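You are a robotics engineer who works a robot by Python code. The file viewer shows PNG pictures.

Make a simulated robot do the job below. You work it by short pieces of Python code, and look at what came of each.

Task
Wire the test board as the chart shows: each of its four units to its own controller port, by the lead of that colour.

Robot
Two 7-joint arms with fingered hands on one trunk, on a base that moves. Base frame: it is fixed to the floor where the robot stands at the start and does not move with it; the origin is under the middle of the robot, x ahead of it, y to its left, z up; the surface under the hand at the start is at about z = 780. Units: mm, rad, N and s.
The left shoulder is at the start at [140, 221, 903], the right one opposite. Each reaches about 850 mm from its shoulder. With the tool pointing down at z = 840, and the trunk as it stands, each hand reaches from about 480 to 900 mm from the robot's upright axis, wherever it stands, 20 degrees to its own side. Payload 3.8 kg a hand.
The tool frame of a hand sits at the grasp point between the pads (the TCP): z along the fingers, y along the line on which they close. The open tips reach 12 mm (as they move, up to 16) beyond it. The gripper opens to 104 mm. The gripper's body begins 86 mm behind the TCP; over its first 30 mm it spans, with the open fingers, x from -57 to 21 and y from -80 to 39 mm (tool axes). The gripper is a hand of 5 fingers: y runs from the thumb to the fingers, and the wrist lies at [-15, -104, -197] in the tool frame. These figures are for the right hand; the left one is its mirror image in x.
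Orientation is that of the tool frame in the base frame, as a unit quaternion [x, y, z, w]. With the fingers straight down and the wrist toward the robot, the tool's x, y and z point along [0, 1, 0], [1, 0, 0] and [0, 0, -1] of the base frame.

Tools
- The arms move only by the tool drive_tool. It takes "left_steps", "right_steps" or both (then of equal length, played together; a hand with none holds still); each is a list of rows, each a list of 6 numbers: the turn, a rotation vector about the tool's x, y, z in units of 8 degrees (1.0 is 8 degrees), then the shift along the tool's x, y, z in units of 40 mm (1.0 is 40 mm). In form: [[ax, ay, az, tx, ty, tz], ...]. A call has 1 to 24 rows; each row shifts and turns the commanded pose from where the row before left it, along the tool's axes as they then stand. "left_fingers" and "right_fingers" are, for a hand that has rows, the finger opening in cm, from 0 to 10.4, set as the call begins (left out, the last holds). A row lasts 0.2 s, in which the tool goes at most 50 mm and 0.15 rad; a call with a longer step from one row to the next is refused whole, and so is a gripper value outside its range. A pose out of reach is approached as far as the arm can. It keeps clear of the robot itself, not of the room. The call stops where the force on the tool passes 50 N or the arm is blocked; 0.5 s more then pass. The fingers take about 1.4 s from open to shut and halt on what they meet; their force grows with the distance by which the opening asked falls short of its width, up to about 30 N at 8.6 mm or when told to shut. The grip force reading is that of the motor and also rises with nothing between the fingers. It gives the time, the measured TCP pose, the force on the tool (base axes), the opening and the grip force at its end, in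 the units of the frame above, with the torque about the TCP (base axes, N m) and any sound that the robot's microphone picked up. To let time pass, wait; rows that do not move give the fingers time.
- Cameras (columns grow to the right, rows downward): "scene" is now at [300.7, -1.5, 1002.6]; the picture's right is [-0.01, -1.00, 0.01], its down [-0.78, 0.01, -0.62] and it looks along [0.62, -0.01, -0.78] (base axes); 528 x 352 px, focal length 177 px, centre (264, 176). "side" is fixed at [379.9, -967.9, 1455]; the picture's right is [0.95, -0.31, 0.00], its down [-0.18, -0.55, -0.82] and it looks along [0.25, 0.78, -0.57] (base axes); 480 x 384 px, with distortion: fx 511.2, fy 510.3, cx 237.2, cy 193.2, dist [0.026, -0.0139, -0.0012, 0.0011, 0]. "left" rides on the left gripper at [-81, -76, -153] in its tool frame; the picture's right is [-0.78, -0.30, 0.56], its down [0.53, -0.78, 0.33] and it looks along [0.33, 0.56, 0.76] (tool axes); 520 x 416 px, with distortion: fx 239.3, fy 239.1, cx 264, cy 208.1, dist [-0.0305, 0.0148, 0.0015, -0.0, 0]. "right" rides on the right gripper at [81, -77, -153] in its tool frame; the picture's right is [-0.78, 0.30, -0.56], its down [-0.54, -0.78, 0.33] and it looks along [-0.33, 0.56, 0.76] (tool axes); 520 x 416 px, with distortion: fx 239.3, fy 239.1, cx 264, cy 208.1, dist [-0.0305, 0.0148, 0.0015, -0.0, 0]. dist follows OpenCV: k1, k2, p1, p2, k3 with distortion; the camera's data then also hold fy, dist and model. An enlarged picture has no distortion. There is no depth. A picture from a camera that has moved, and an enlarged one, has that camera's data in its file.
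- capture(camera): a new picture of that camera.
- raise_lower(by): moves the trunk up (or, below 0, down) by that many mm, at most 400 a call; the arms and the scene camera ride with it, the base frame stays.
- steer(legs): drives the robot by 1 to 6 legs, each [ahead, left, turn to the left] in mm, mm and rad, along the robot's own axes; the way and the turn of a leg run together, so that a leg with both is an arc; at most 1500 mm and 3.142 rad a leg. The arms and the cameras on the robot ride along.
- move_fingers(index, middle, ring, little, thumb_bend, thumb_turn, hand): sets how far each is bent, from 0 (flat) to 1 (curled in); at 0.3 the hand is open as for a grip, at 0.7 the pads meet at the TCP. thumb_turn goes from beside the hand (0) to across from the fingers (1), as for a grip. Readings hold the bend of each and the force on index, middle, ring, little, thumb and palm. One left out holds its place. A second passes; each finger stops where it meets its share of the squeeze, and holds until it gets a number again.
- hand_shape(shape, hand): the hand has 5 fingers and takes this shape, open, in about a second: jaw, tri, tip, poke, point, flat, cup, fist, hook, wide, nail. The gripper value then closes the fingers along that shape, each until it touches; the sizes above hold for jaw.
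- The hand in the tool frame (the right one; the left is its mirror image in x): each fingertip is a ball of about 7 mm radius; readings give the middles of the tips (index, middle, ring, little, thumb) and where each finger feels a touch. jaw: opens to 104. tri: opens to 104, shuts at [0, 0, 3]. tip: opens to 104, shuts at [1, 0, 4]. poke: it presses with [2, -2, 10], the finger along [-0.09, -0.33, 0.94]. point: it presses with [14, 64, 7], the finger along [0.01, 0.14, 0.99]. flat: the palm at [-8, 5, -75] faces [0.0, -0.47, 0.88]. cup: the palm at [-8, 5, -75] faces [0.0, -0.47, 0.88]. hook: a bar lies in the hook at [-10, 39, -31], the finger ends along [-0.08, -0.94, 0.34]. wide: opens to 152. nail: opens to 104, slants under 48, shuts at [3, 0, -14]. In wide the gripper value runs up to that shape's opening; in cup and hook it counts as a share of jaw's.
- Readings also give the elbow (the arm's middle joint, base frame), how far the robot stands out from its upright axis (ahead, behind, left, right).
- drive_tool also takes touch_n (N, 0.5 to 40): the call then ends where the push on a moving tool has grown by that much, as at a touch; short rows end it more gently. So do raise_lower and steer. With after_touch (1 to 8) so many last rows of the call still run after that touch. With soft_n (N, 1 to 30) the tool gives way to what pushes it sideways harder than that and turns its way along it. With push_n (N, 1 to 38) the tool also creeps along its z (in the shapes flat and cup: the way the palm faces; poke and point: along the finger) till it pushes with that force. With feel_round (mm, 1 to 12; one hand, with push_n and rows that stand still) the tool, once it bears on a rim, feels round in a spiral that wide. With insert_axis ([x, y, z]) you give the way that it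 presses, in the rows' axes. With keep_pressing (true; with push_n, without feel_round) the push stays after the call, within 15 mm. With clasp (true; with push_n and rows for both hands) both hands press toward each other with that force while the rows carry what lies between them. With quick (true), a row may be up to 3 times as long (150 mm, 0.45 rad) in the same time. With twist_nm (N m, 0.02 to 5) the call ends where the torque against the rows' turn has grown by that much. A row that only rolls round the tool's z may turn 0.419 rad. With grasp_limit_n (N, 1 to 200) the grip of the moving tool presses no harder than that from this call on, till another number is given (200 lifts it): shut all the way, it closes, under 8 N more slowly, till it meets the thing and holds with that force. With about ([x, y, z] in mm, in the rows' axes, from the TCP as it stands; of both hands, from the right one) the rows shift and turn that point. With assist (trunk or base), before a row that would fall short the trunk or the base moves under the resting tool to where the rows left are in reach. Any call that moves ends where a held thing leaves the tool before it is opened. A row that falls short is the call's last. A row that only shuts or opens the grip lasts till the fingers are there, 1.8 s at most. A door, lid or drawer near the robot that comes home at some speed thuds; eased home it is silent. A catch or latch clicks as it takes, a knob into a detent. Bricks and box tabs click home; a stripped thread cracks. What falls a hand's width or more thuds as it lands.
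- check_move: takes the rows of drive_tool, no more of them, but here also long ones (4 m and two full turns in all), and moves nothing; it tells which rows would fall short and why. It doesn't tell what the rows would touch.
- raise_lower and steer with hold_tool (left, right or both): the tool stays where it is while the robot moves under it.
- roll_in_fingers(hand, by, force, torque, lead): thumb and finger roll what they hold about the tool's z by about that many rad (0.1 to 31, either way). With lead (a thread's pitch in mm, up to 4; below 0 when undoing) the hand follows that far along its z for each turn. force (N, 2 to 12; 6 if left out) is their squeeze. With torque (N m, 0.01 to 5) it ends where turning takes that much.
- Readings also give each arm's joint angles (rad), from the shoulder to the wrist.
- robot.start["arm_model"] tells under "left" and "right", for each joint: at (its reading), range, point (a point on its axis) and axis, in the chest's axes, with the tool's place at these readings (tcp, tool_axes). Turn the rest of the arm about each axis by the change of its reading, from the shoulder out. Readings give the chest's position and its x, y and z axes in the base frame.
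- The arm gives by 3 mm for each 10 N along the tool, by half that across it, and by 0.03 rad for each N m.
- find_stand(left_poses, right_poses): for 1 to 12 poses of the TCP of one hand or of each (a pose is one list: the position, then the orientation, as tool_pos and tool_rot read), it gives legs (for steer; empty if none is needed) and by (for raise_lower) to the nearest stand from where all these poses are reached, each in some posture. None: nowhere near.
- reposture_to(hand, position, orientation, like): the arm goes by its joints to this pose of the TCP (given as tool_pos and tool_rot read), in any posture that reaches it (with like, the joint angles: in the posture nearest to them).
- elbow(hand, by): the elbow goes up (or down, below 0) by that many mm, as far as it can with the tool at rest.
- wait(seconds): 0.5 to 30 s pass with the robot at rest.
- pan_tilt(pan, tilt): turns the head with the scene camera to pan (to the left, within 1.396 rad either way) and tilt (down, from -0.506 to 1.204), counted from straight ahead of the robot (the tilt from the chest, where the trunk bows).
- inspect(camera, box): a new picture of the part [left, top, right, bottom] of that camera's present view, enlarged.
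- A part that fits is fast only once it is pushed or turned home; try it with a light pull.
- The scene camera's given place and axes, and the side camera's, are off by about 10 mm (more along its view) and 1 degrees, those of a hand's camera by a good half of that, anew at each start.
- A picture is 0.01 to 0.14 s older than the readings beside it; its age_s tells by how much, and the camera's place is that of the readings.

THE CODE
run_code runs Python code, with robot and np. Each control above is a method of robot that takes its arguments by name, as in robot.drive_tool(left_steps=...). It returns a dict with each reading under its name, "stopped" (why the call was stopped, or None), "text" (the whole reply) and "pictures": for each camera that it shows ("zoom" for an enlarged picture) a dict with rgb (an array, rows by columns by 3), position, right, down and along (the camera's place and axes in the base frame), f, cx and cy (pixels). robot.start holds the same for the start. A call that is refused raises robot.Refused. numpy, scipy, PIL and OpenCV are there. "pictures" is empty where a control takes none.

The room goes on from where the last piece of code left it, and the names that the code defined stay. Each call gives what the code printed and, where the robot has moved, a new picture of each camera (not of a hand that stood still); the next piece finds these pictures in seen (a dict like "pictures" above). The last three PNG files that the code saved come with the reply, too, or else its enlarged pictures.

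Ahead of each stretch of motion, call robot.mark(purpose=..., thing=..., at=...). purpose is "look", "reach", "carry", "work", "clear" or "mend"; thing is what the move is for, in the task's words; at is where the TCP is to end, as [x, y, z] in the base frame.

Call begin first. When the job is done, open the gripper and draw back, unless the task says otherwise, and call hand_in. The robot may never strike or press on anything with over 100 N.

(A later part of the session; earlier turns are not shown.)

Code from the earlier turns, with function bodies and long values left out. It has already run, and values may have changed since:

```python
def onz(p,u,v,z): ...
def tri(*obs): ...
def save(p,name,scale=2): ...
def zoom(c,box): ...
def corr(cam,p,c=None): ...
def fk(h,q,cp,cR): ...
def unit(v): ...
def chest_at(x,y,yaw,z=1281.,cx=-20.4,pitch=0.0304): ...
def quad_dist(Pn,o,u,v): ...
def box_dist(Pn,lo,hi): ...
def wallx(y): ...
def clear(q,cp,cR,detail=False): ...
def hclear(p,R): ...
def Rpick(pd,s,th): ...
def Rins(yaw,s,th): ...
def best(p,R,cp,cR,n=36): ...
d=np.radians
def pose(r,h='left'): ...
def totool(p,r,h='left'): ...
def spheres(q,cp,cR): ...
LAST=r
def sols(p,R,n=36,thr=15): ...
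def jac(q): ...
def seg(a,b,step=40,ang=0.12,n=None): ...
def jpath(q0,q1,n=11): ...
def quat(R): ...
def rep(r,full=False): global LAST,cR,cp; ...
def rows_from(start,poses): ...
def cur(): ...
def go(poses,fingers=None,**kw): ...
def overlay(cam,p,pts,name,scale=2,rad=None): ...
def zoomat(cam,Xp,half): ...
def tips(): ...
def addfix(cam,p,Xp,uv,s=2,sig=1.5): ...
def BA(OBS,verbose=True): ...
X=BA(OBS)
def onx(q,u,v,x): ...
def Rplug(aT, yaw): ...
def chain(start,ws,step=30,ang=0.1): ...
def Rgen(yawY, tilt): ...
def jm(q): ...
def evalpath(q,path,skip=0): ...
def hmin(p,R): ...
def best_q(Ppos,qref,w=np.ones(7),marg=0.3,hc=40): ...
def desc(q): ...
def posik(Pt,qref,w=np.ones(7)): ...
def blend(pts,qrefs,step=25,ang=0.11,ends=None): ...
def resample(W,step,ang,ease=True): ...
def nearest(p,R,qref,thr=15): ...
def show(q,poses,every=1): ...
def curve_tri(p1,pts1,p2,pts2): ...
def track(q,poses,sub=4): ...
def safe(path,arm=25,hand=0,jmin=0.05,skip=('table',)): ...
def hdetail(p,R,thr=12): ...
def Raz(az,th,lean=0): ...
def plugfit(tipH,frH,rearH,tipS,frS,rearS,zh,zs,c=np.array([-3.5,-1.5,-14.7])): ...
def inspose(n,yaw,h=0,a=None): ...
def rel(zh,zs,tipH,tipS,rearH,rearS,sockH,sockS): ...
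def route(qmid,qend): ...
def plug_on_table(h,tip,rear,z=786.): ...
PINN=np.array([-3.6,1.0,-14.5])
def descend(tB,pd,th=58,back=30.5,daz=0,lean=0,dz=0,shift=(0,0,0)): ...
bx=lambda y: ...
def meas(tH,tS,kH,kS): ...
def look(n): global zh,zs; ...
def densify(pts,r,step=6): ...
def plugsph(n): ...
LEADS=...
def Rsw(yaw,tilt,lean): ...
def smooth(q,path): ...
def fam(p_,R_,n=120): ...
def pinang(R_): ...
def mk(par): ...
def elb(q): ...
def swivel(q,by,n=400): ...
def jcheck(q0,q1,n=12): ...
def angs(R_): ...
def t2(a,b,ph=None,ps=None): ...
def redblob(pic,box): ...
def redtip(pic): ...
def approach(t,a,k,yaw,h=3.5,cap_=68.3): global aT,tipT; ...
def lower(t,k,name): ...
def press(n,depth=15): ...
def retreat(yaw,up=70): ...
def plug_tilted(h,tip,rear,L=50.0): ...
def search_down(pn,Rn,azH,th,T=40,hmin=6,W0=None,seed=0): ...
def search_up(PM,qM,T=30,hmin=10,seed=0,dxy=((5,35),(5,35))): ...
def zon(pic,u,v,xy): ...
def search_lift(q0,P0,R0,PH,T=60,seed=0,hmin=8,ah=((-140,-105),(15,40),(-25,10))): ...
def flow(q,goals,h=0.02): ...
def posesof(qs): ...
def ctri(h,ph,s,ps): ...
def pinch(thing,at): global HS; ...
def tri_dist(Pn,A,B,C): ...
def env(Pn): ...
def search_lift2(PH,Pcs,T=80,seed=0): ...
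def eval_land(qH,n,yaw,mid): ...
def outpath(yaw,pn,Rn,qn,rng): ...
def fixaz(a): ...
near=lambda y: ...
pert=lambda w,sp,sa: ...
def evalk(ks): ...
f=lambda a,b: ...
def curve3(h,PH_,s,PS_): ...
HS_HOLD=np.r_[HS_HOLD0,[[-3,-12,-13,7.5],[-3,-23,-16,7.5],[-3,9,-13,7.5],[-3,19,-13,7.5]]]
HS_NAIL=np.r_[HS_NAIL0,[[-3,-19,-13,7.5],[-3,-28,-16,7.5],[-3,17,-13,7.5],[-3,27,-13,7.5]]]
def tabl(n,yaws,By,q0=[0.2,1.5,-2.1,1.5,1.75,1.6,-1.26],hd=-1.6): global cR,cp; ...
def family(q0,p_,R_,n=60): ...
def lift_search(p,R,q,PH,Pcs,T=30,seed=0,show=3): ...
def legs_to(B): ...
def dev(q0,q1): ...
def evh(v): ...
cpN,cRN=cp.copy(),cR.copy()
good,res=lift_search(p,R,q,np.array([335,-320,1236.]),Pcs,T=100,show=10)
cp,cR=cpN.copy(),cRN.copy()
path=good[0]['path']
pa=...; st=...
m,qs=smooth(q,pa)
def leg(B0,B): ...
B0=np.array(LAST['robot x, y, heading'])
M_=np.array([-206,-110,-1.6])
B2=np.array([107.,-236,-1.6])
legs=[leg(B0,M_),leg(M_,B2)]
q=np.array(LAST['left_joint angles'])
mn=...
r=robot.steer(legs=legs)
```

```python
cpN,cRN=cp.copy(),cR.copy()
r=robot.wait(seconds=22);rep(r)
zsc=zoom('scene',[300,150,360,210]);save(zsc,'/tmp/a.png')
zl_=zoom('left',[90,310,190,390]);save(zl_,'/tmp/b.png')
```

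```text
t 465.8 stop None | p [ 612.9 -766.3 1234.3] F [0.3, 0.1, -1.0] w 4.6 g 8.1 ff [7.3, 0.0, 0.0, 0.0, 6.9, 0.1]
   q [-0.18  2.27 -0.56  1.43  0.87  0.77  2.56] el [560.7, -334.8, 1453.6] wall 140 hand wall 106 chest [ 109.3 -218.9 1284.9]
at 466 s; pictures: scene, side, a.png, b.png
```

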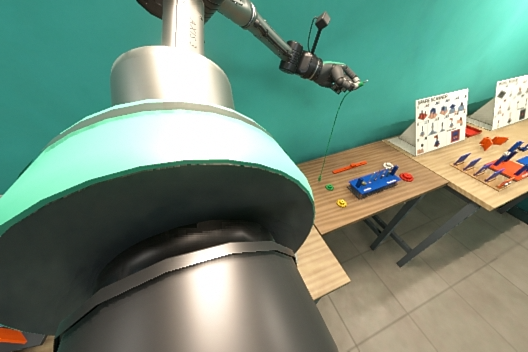

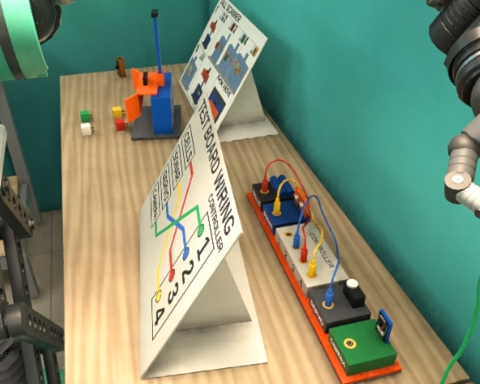

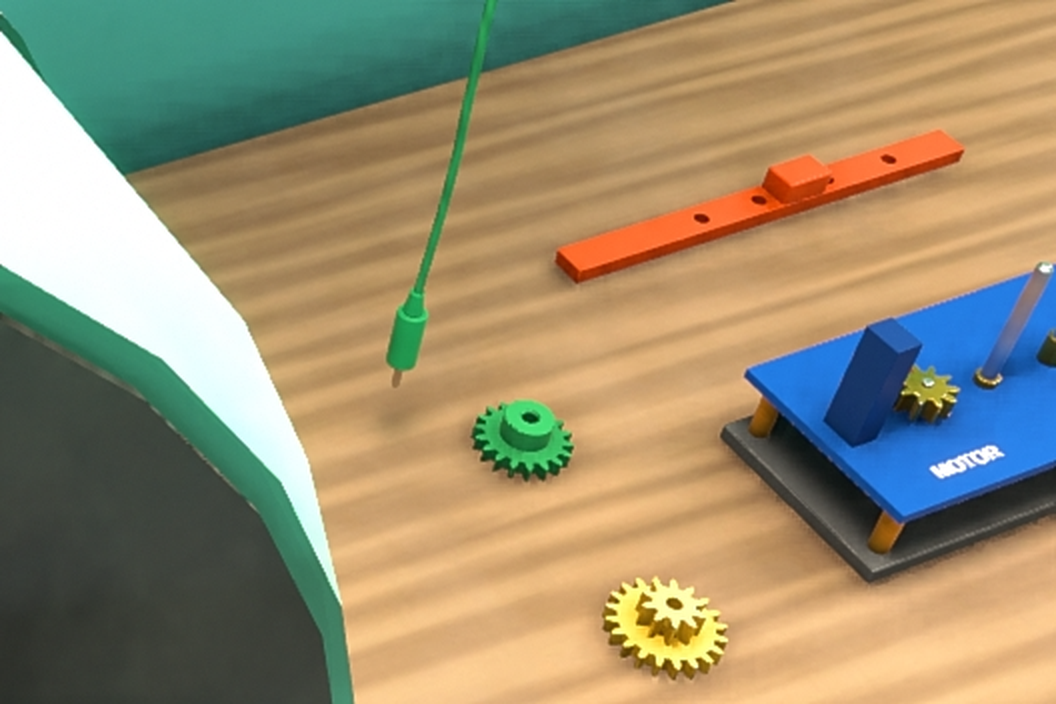

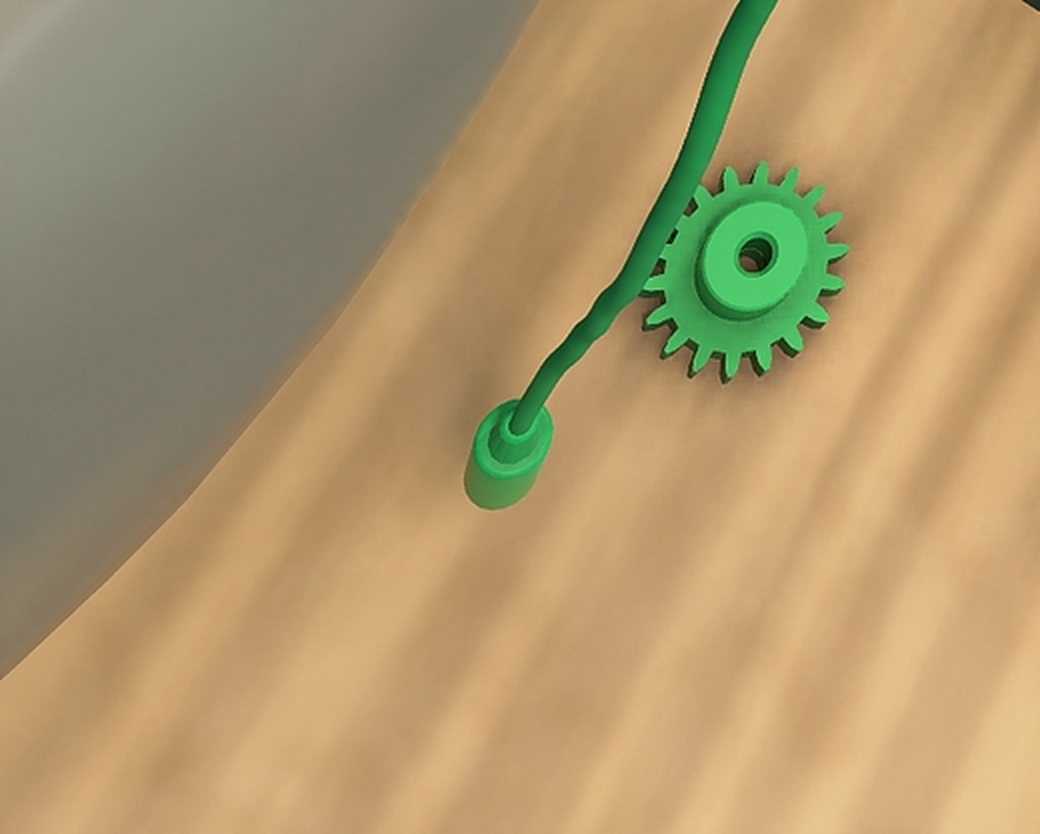

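```python
tl,e_=tri((corr('scene',zsc),417/2,297/2),(corr('left',zl_),520/2,428/2));print('tail',tl,e_)
n='CAMERA';yaw=-42;HS=HS_HOLD;tipT=np.array([-30.3,-2,2.]);aT=unit(np.array([-0.925,0.0,0.38]))
P2,R2=cur();qH=np.array(LAST['left_joint angles'])
pI,RI=inspose(n,yaw,26);qI=track(posik(pI,np.array([0.4,1.64,-1.8,1.6,1.8,1.1,-1.36])),[(pI,RI)],10)[-1]
sh=np.array([672,-742,0])-tl*[1,1,0];P3=P2+sh+[0,0,-40];print(sh)
mid=[np.array(x,float) for x in [(P3[0]+22,P3[1]+68,1130),(712,-630,1040),(730,-575,955)]]
land=blend([P3]+mid+[pI],[posik(P3,qH),None,0.6*qH+0.4*qI,None,qI],step=24,ang=0.11,ends=(R2,RI))
head=[(P2+sh*u+[0,0,-z],R2) for u,z in ((0.15,2),(0.38,6),(0.62,12),(0.85,19),(1,28),(1,40))]
land=head+land;qs=track(qH,land,3)
for w,x in list(zip(land,qs))[::2]:
    c=clear(x,cp,cR,True);k_=min(c,key=c.get);h=hclear(*w);kh=min(h,key=h.get);print(w[0].round(),angs(w[1]),k_,int(c[k_]),kh,h[kh],x)
print(len(land),smooth(qH,land)[0])
```

```text
tail [ 653.07 -741.79  862.78] [0.4, 0.4]
[18.93 -0.21  0.  ]
[ 616. -766. 1232.] (-149, 27, 3) wall 138 wall 103 [-0.19  2.27 -0.56  1.43  0.87  0.77  2.56]
[ 625. -766. 1222.] (-149, 27, 3) wall 130 wall 94 [-0.22  2.24 -0.55  1.39  0.86  0.79  2.55]
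[ 632. -767. 1206.] (-149, 27, 3) wall 123 wall 87 [-0.25  2.2  -0.53  1.36  0.85  0.79  2.53]
[ 633. -758. 1187.] (-150, 28, 2) wall 120 wall 85 [-0.25  2.16 -0.54  1.37  0.84  0.79  2.47]
[ 642. -727. 1159.] (-154, 32, -2) wall 111 wall 75 [-0.16  2.12 -0.64  1.4   0.81  0.82  2.3 ]
[ 655. -696. 1127.] (-158, 39, -9) wall 103 wall 68 [-0.05  2.07 -0.78  1.44  0.79  0.82  2.04]
[ 677. -670. 1095.] (-162, 46, -18) wall 96 wall 61 [ 0.08  2.02 -0.93  1.46  0.82  0.8   1.73]
[ 698. -649. 1067.] (-167, 51, -25) wall 93 wall 58 [ 0.2   1.99 -1.08  1.48  0.89  0.79  1.41]
[ 712. -629. 1038.] (-174, 55, -30) wall 96 wall 63 [ 0.3   1.96 -1.23  1.5   0.98  0.78  1.06]
[ 721. -609. 1011.] (-183, 57, -33) wall 104 wall 72 [ 0.38  1.94 -1.36  1.54  1.09  0.79  0.7 ]
[ 727. -592.  986.] (-193, 55, -34) wall 116 chart 63 [ 0.45  1.92 -1.48  1.58  1.21  0.81  0.33]
[ 730. -578.  962.] (-202, 50, -31) chart 129 chart 60 [ 0.49  1.89 -1.58  1.61  1.33  0.84 -0.03]
[ 729. -568.  939.] (-209, 44, -27) chart 105 parts 63 [ 0.51  1.85 -1.66  1.64  1.46  0.89 -0.39]
[ 723. -559.  918.] (-215, 37, -20) chart 81 parts 44 [ 0.52  1.8  -1.72  1.67  1.57  0.94 -0.74]
[ 713. -551.  897.] (-219, 30, -11) chart 60 parts 32 [ 0.51  1.75 -1.76  1.69  1.67  0.98 -1.07]
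[ 703. -546.  879.] (-221, 24, -2) chart 41 blue 25 [ 0.5   1.69 -1.79  1.7   1.75  1.01 -1.35]
32 0.18236498818814395
at 466 s; pictures: none, as the robot has not moved
```

```python
safe(land,arm=25,hand=10)
r=go(land[:23])
zfree=zoomat('left',np.array([690,-725,786.]),45);save(zfree,'/tmp/c.png')
p,R=cur();zh=zoom('left',[220,180,340,300]);zs=zoomat('side',p+R@np.array([-8,-2,-8.]),30);save(zh,'/tmp/a.png');save(zs,'/tmp/b.png')
```

```text
check: rows 32 arm 38 hand 23 jm 0.45 err 0.0 q_end [ 0.5   1.67 -1.79  1.7   1.77  1.02 -1.42]
t 470.7 stop None | p [ 731.7 -577.5  962.1] F [0.1, -0.1, 0.0] w 4.6 g 7.5 ff [7.3, 0.0, 0.1, 0.0, 7.1, 0.1]
   q [ 0.53  1.89 -1.61  1.61  1.31  0.84 -0.02] el [616.2, -241.1, 1339.1] wall 128 hand chart 61 chest [ 109.5 -218.9 1284.9]
    {"left joints allow a turn about the tool's z of": [3.316, -1.396]}
at 472 s; pictures: scene, left, side, c.png, a.png, b.png
```

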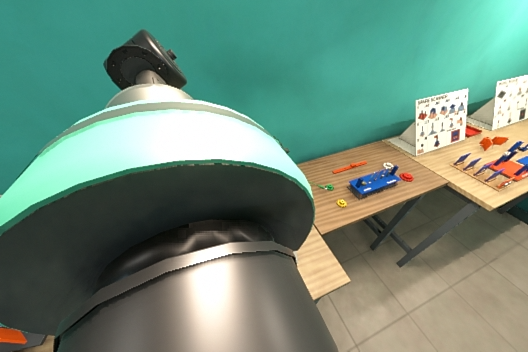

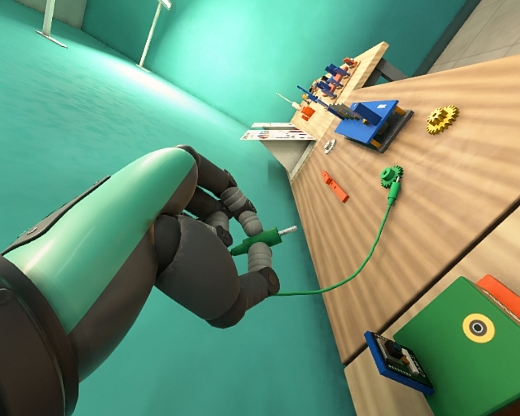

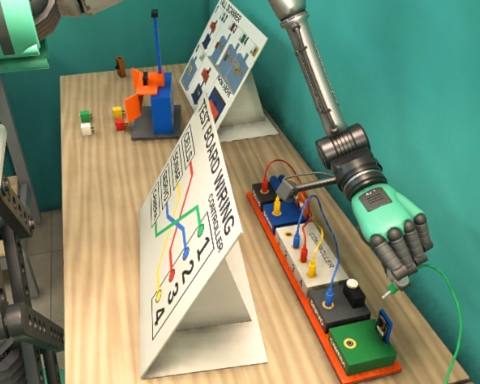

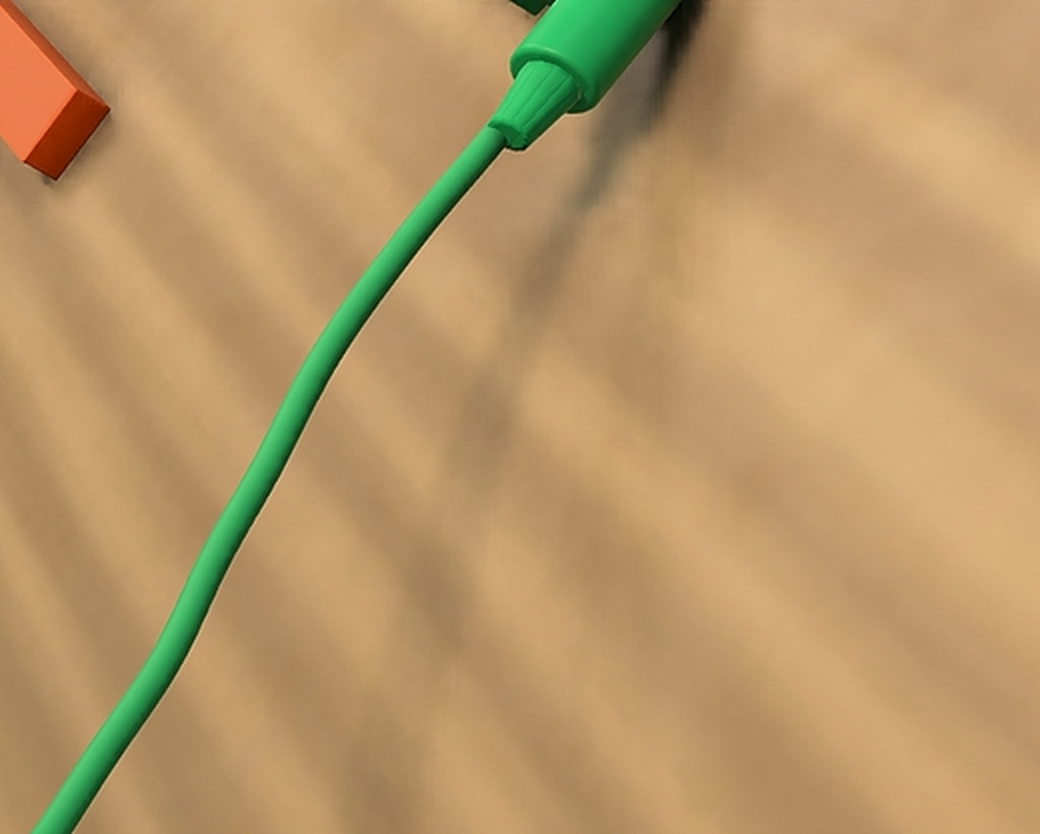

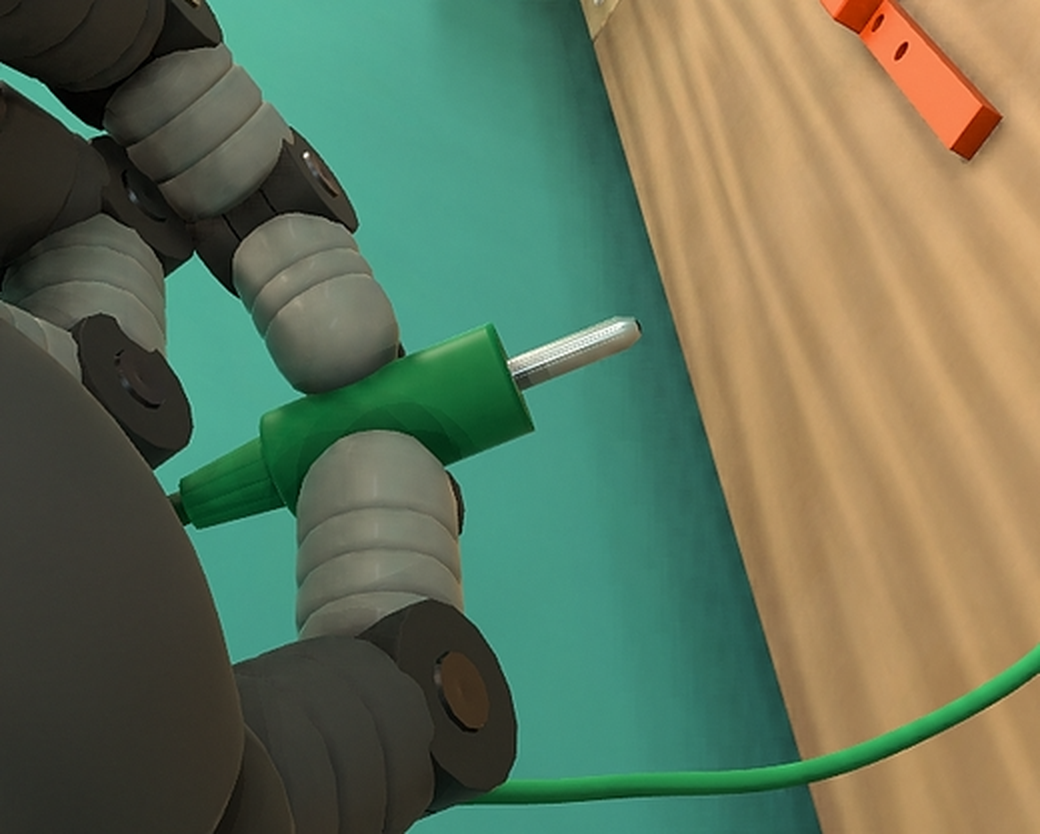

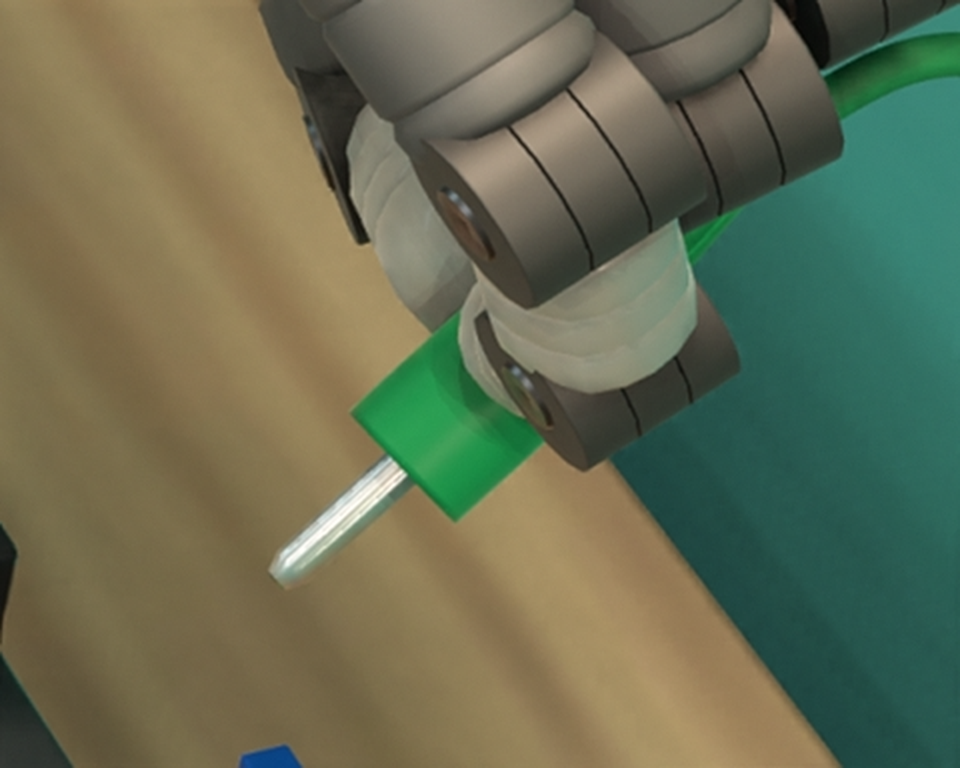

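```python
zsc2=zoom('scene',[300,150,360,210]);save(zsc2,'/tmp/a.png')
zfree=zoom('left',[360,150,430,220]);save(zfree,'/tmp/b.png')
```

```text
at 472 s; pictures: a.png, b.png
```

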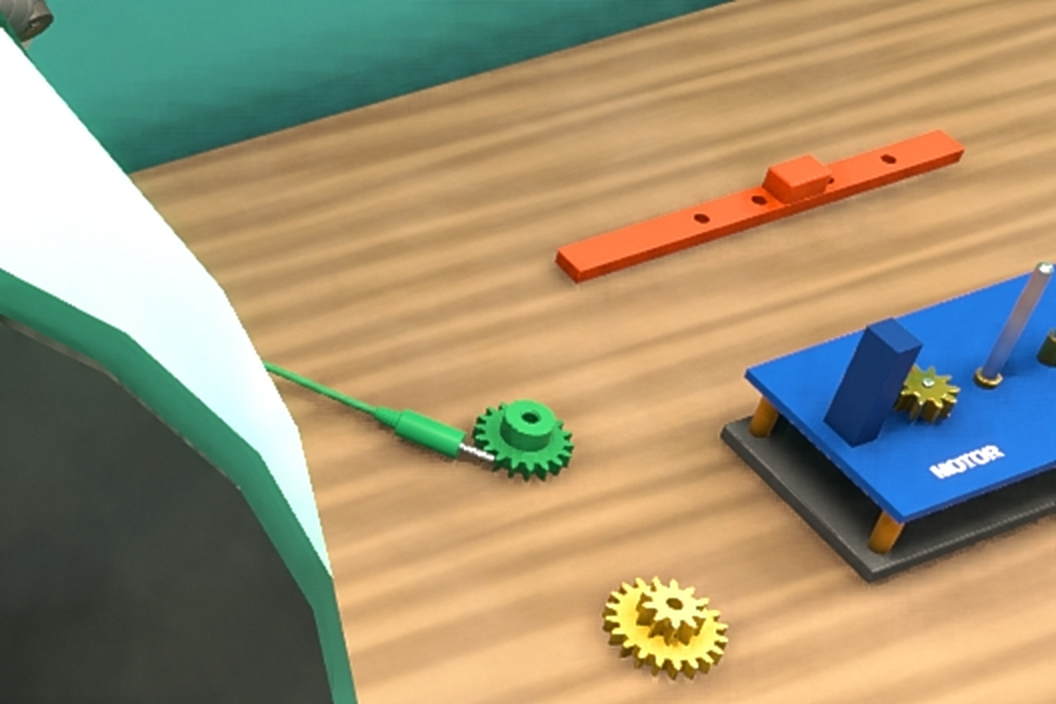

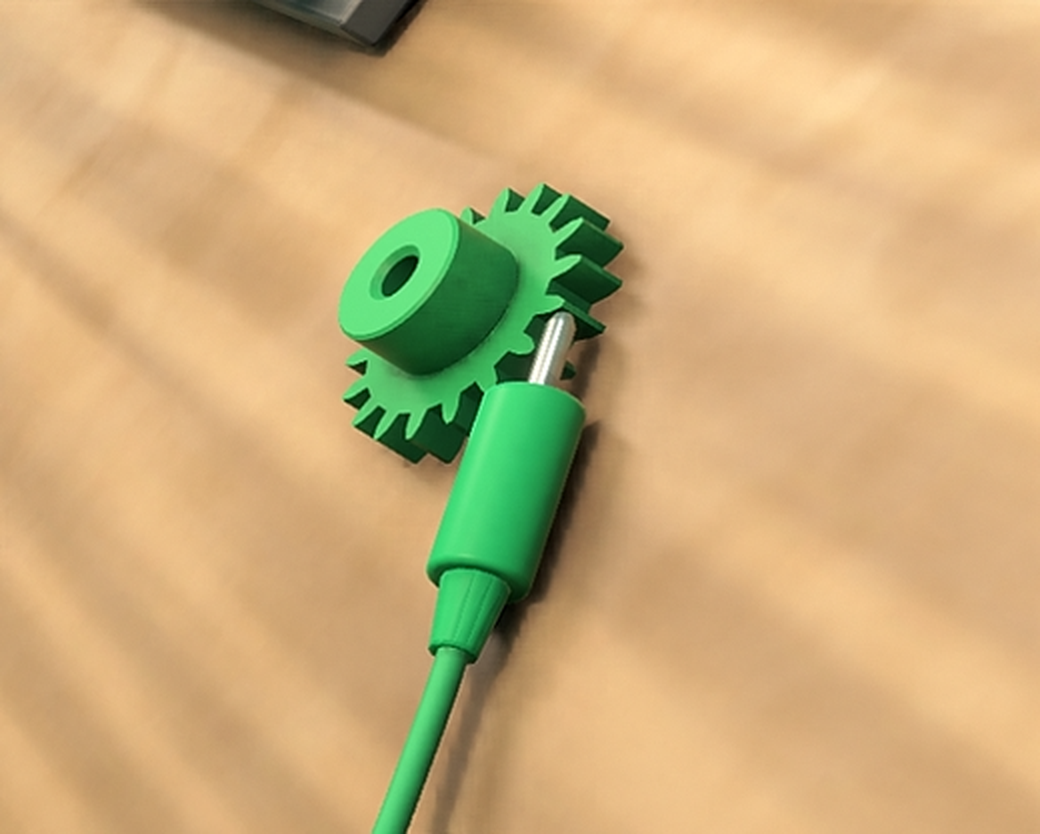

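```python
hh_=corr('left',zfree);sc=corr('scene',zsc2)
tF,pdF=plug_on_table(hh_,(562,313),(452,653));plug_tilted(hh_,(562,313),(452,653))
print('tri tip',tri((hh_,562/2,313/2),(sc,494/2,459/2)),'rear',tri((hh_,452/2,653/2),(sc,378/2,412/2)))
gc,e_=tri((hh_,400/2,272/2),(sc,529/2,417/2));print('hub top',gc,e_)
for u in ((510,190),(545,184),(344,400),(348,363),(408,437),(580,262)): P_=onz(hh_,u[0]/2,u[1]/2,788);print(np.linalg.norm((P_-gc)[:2]).round(1),end=' ')
def gear_clear(pn,Rn):
    H=HS_NAIL[:,:3]@Rn.T+pn;dxy=np.linalg.norm(H[:,:2]-gc[:2],axis=1)
    d1=np.hypot(np.maximum(dxy-20,0),np.maximum(H[:,2]-789,0));d2=np.hypot(np.maximum(dxy-9,0),np.maximum(H[:,2]-gc[2],0));return (np.minimum(d1,d2)-HS_NAIL[:,3]).min()
azP=np.degrees(np.arctan2(pdF[1],pdF[0]));Rn=Raz(d(azP-3),d(59),0);g=tF-pdF*30.7;g[2]=790;pn=g-Rn@PINN;print('\ngear clearance',gear_clear(pn,Rn),pn)
qq=track(posik(pn,np.array([0.86,1.1,-1.88,0.75,0.7,0.41,1.86])),[(pn,Rn)],30)[-1];print(qq,clear(qq,cp,cR))
```

```text
tip [ 623.8  -771.73  786.  ] len 49.8 az -147.0
tilt 0.5 err 0.2 tip [ 623.78 -771.91  785.88] rear [ 665.55 -744.12  786.32] az -146.4
tri tip (array([ 623.72, -774.64,  784.37]), [0.3, 0.3]) rear (array([ 665.92, -748.88,  783.36]), [0.4, 0.4])
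hub top [ 628.79 -792.87  795.89] [0.4, 0.4]
16.9 18.9 17.8 15.8 22.4 23.4 
gear clearance 9.321399600807638 [ 645.25 -756.33  775.72]
[ 0.96  0.97 -2.    0.62  0.6   0.43  2.  ] 40.607610013756315
at 472 s; pictures: none, as the robot has not moved
```

```python
p,R=cur();h=corr('left',zh);s=corr('side',zs);f=lambda a,b:tri((h,a[0]/2-.25,a[1]/2-.25),(s,b[0]/2-.25,b[1]/2-.25))
t,e1=f((641,327),(277,581));fr,e2=f((513,377),(403,467));aa=R.T@unit(t-fr);print(R.T@(t-p),e1,e2,aa,np.degrees(np.arctan2(-aa[0],aa[2])))
safe(land[23:],arm=25,hand=10)
r=go(resample([cur()]+land[23:],20,0.1))
zh=zoom('left',[220,180,340,300]);zs=zoomat('side',X[n]+[0,0,25],40);save(zh,'/tmp/a.png');save(zs,'/tmp/b.png');save(zoom('scene',[300,150,360,210]),'/tmp/c.png')
```

```text
[-30.12  -2.67   1.45] [0.3, 0.3] [0.2, 0.2] [-0.94 -0.02  0.35] 69.54359256544832
check: rows 9 arm 38 hand 23 jm 0.73 err 0.0 q_end [ 0.54  1.67 -1.83  1.7   1.77  1.02 -1.42]
t 475.1 stop None | p [ 698.9 -546.3  875.7] F [0.3, 0.1, -0.9] w 4.6 g 7.2 ff [7.3, 0.0, 0.0, 0.1, 7.1, 0.0]
   q [ 0.52  1.67 -1.81  1.71  1.78  1.01 -1.43] el [621.8, -270.2, 1283.9] chart 36 hand blue 25 chest [ 109.2 -218.8 1284.9]
    {"left joints allow a turn about the tool's z of": [0.698, -6.283]}
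at 475 s; pictures: scene, left, side, a.png, b.png, c.png
```

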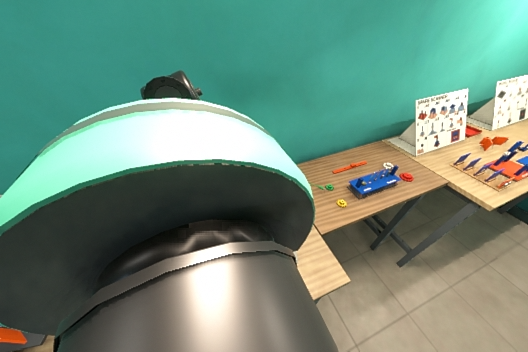

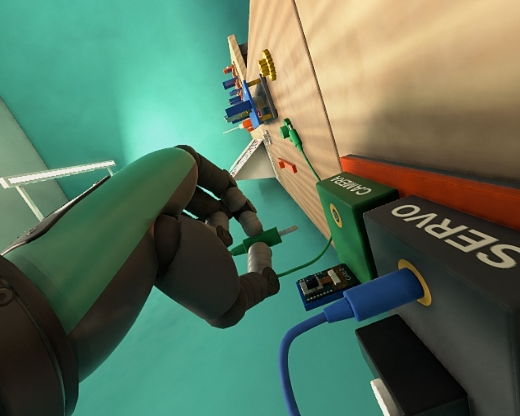

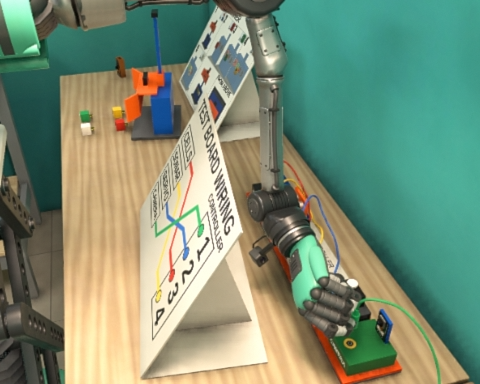

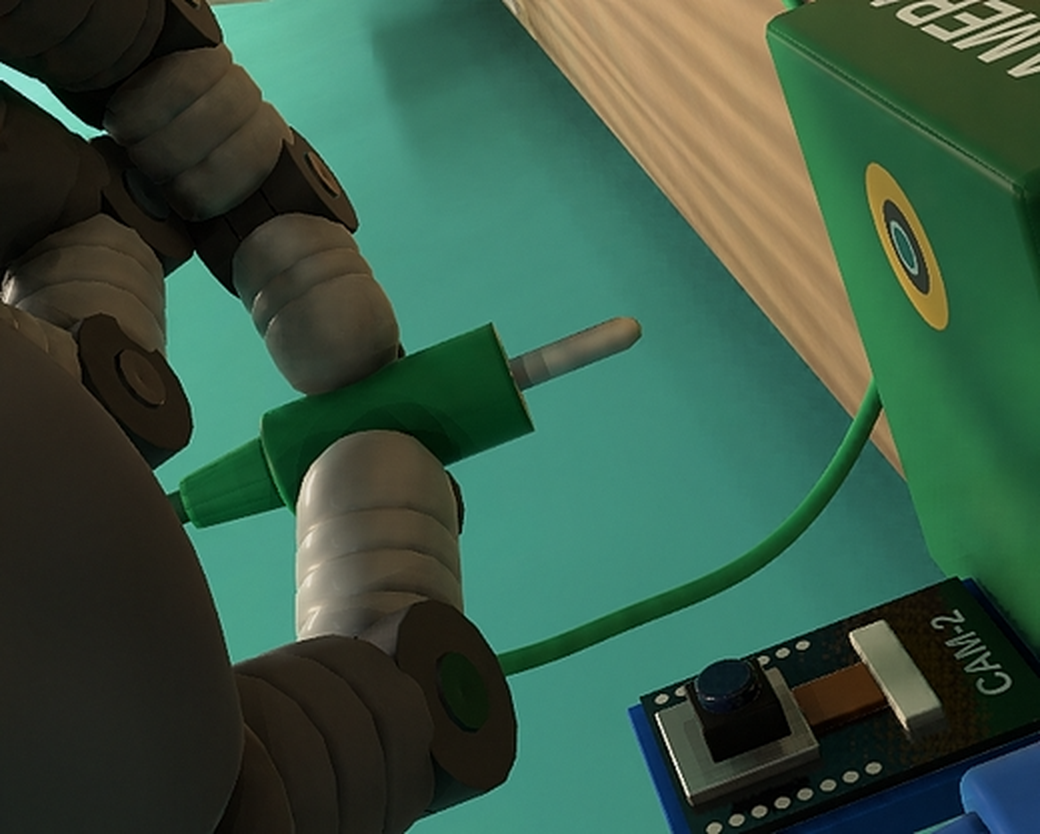

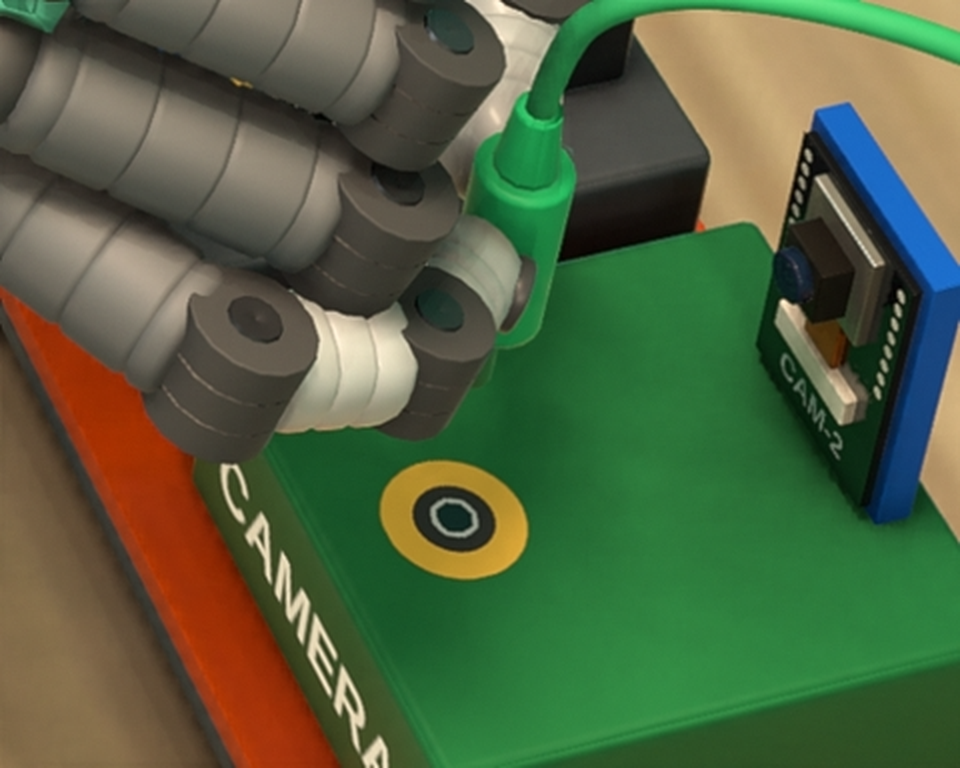

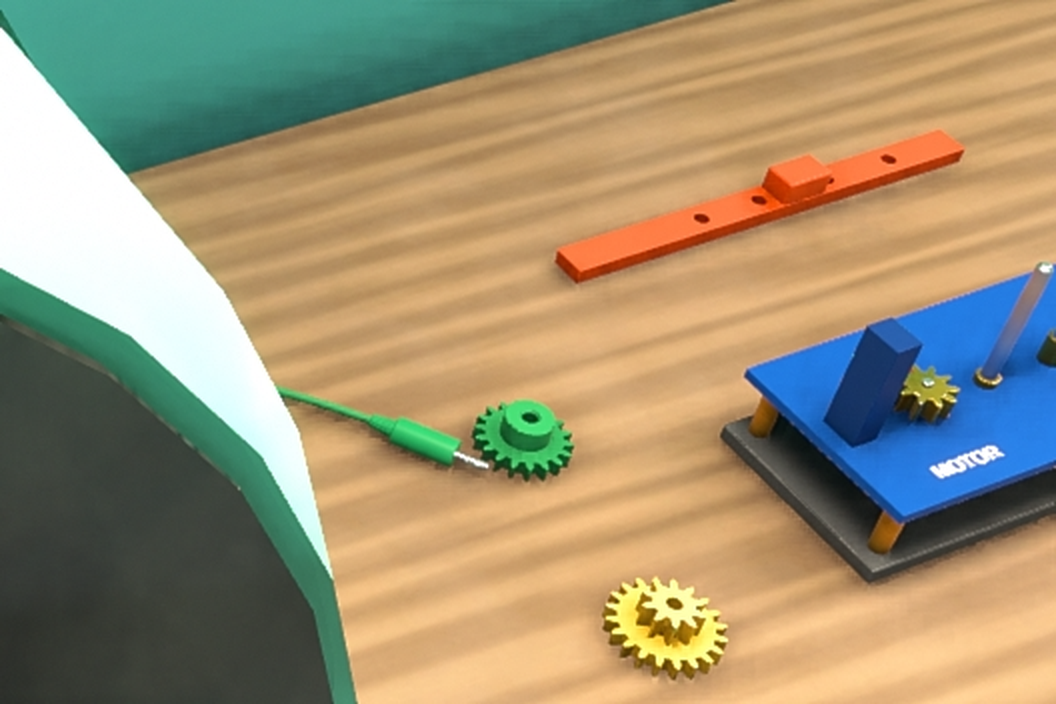

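```python
t,a,k=rel(zh,zs,(641,327),(478,386),(188,504),(542,106),(905,246),(454,518))
p,R=cur();print('cam in tool',R.T@(np.array(zh['position'])-p))
assert np.linalg.norm(R.T@(t-p)-[-30,-2.5,1.5])<3.5
yaw=-43;r=go(approach(t,a,k,yaw));look(n)
```

```text
tip [ 694.08 -537.78  846.27] [0.3, 0.3] sock [ 695.62 -535.92  818.65] [0.3, 0.3] rear [0.7, 0.7] len 50.4
tip-sock [-1.54 -1.85 27.62] axis [-0.01  0.02 -1.  ] tilt 1.5 aT [-0.93 -0.01  0.36] theta 69.0 tipT [-30.75  -3.05   2.65]
cam in tool [ -82.03  -77.08 -152.06]
deep {'table': 5, 'board': 5, 'parts': 23, 'yellow': 18, 'red': 28, 'blue': 6}
arm 38 [ 0.49  1.52 -1.85  1.53  1.77  1.1  -1.38]
t 476.2 stop None | p [ 701.6 -543.9  851.7] F [-0.2, -0.5, 0.8] w 4.6 g 7.4 ff [7.3, 0.0, 0.1, 0.0, 7.1, 0.1]
   q [ 0.5   1.58 -1.83  1.6   1.75  1.08 -1.38] el [619.4, -278.3, 1256.4] chart 42 hand blue 10 chest [ 109.5 -218.9 1284.9]
    {"left joints allow a turn about the tool's z of": [0.873, -4.363]}
at 476 s; pictures: scene, left, side, a.png, b.png
```

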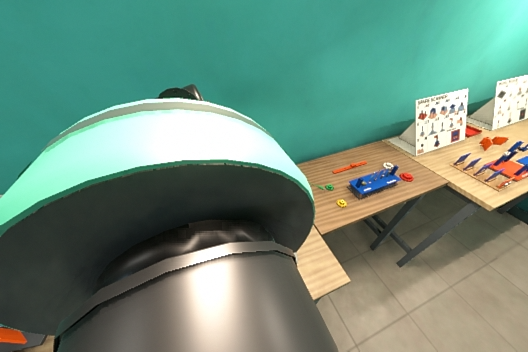

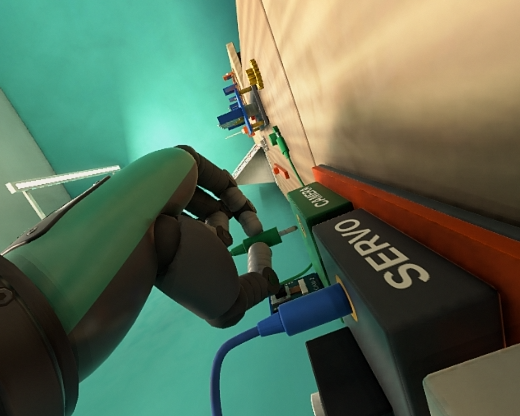

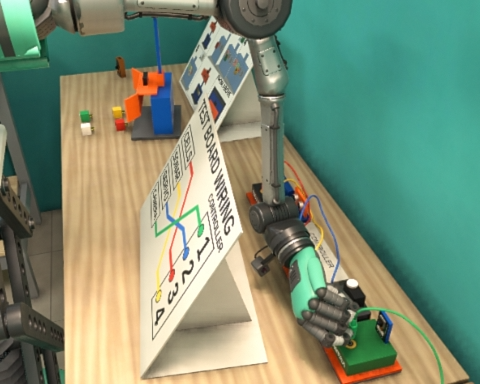

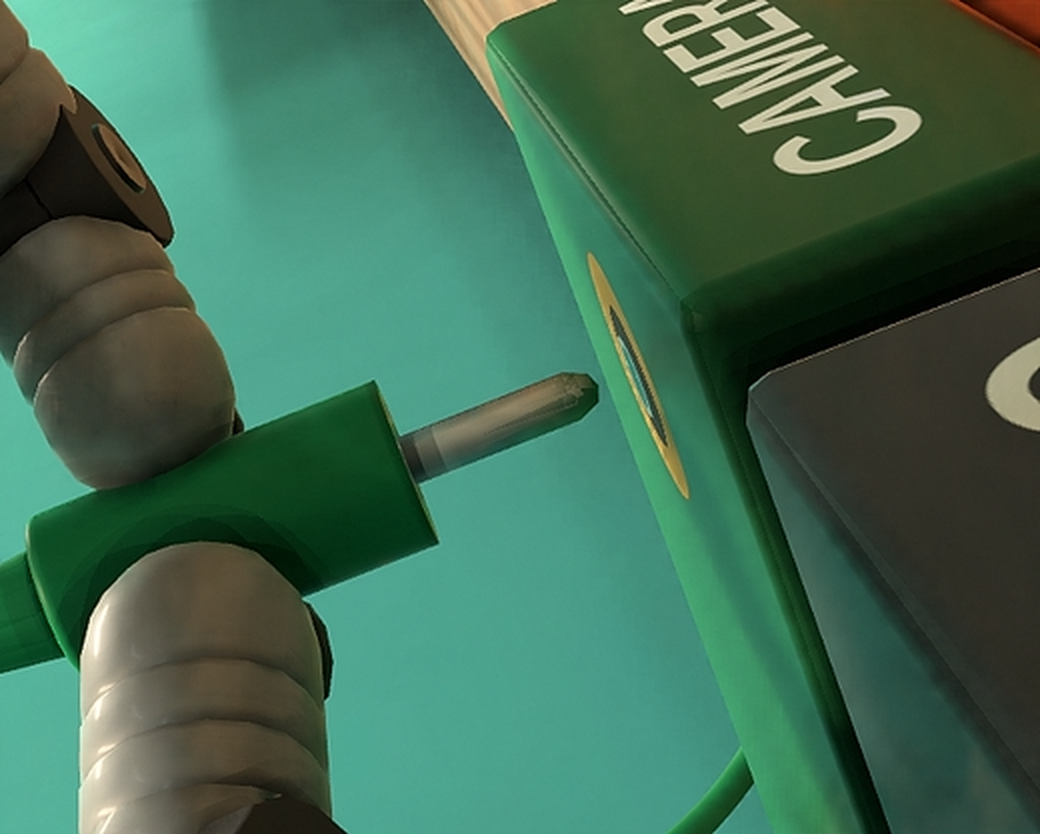

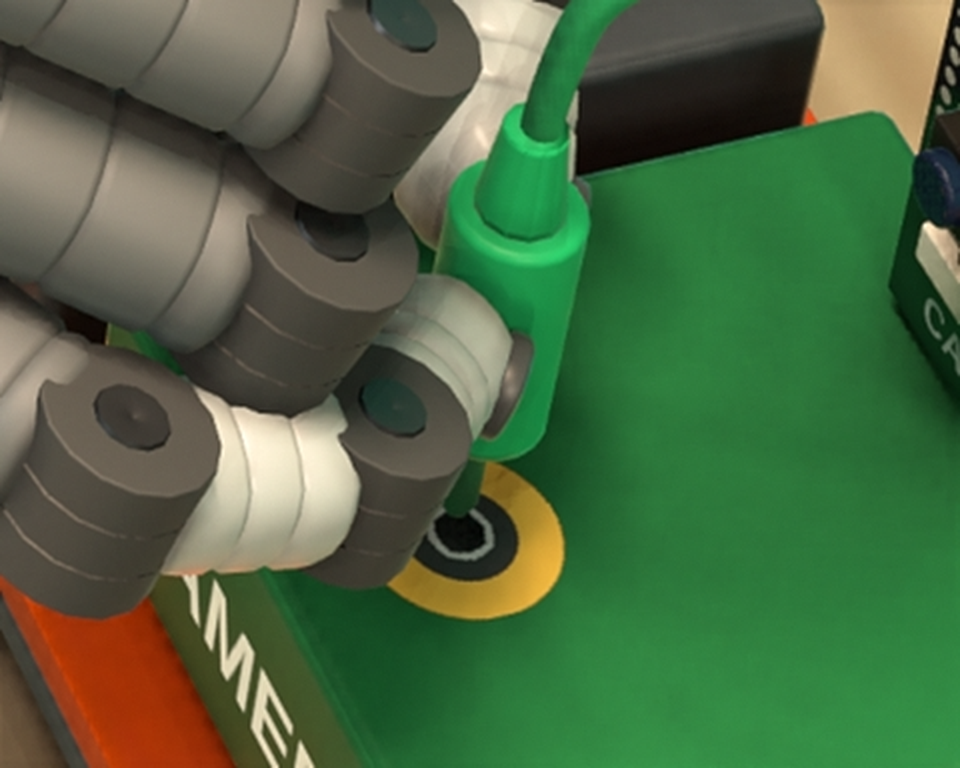

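```python
t,k=meas((598,389),(459,511),(638,375),(462,533))
r=lower(t,k,"green lead's first plug into CAMERA");look(n)
```

```text
[ 695.04 -536.46  822.87] [ 695.42 -536.85  820.05] tip-sock [-0.37  0.39  2.82] [0.1, 0.1] [0.0, 0.0]
t 478.1 stop stopped in row 7 (left hand): the force on the tool changed by as much as was asked; the commanded pose now lies on the row's line, as far along as the tool got | p [ 701.5 -545.   844. ] F [0.0, -0.5, -0.3] w 4.6 g 10.7 ff [8.8, 0.0, 0.0, 0.0, 8.4, 0.0]
   q [ 0.49  1.55 -1.83  1.57  1.76  1.09 -1.38] el [617.4, -282.1, 1252.9] chart 41 hand blue 8 chest [ 109.4 -219.  1284.9]
    {"left joints allow a turn about the tool's z of": [0.873, -4.363], 'stopped in row 7 (left hand)': "the force on the tool changed by as much as was asked; the commanded pose now lies on the row's line, as far along as the tool got"}
at 478 s; pictures: scene, left, side, a.png, b.png
```

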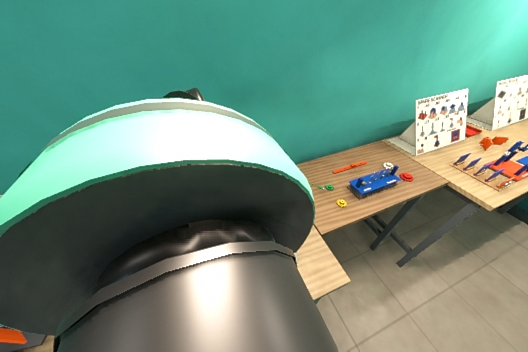

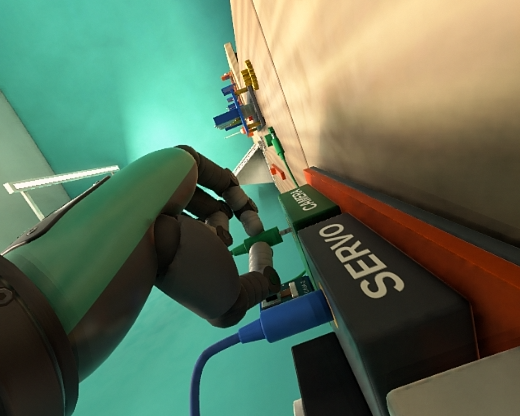

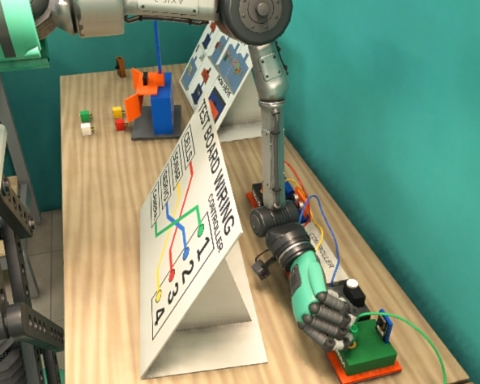

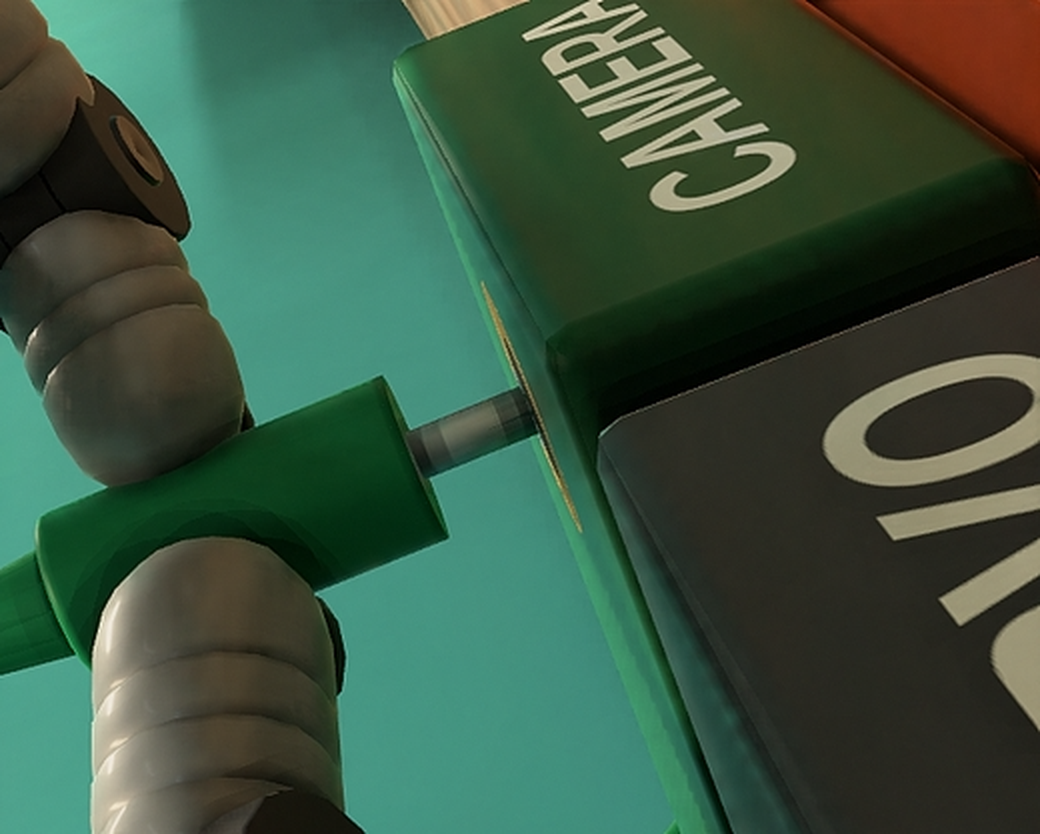

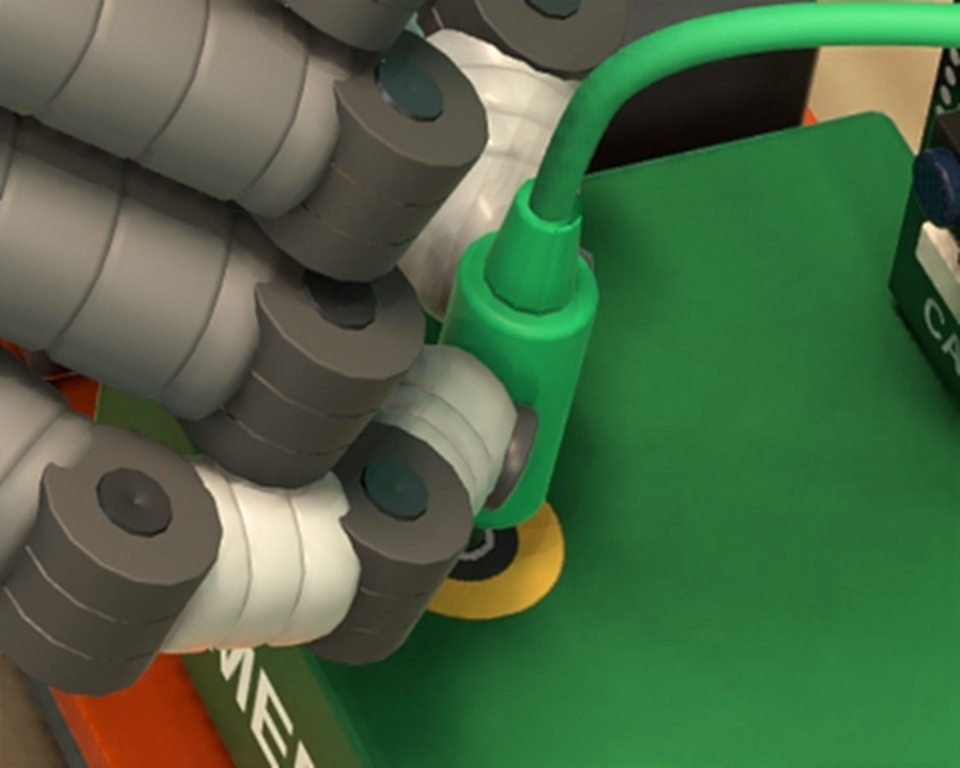

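```python
r=press(n,14.5);save(zoom('scene',[300,150,360,210]),'/tmp/c.png')
```

```text
t 479.8 stop None | p [ 702.4 -545.6  832.8] F [-0.7, 0.7, 8.0] w 4.9 g 17.1 ff [16.3, 0.0, 0.0, 0.1, 17.0, 0.0]
   q [ 0.47  1.51 -1.84  1.52  1.76  1.1  -1.37] el [618.1, -284.2, 1242.7] chart 40 hand table 4 chest [ 108.3 -219.2 1285.7]
    {"left joints allow a turn about the tool's z of": [0.873, -4.189]}
at 480 s; pictures: scene, left, side, a.png, b.png, c.png
```

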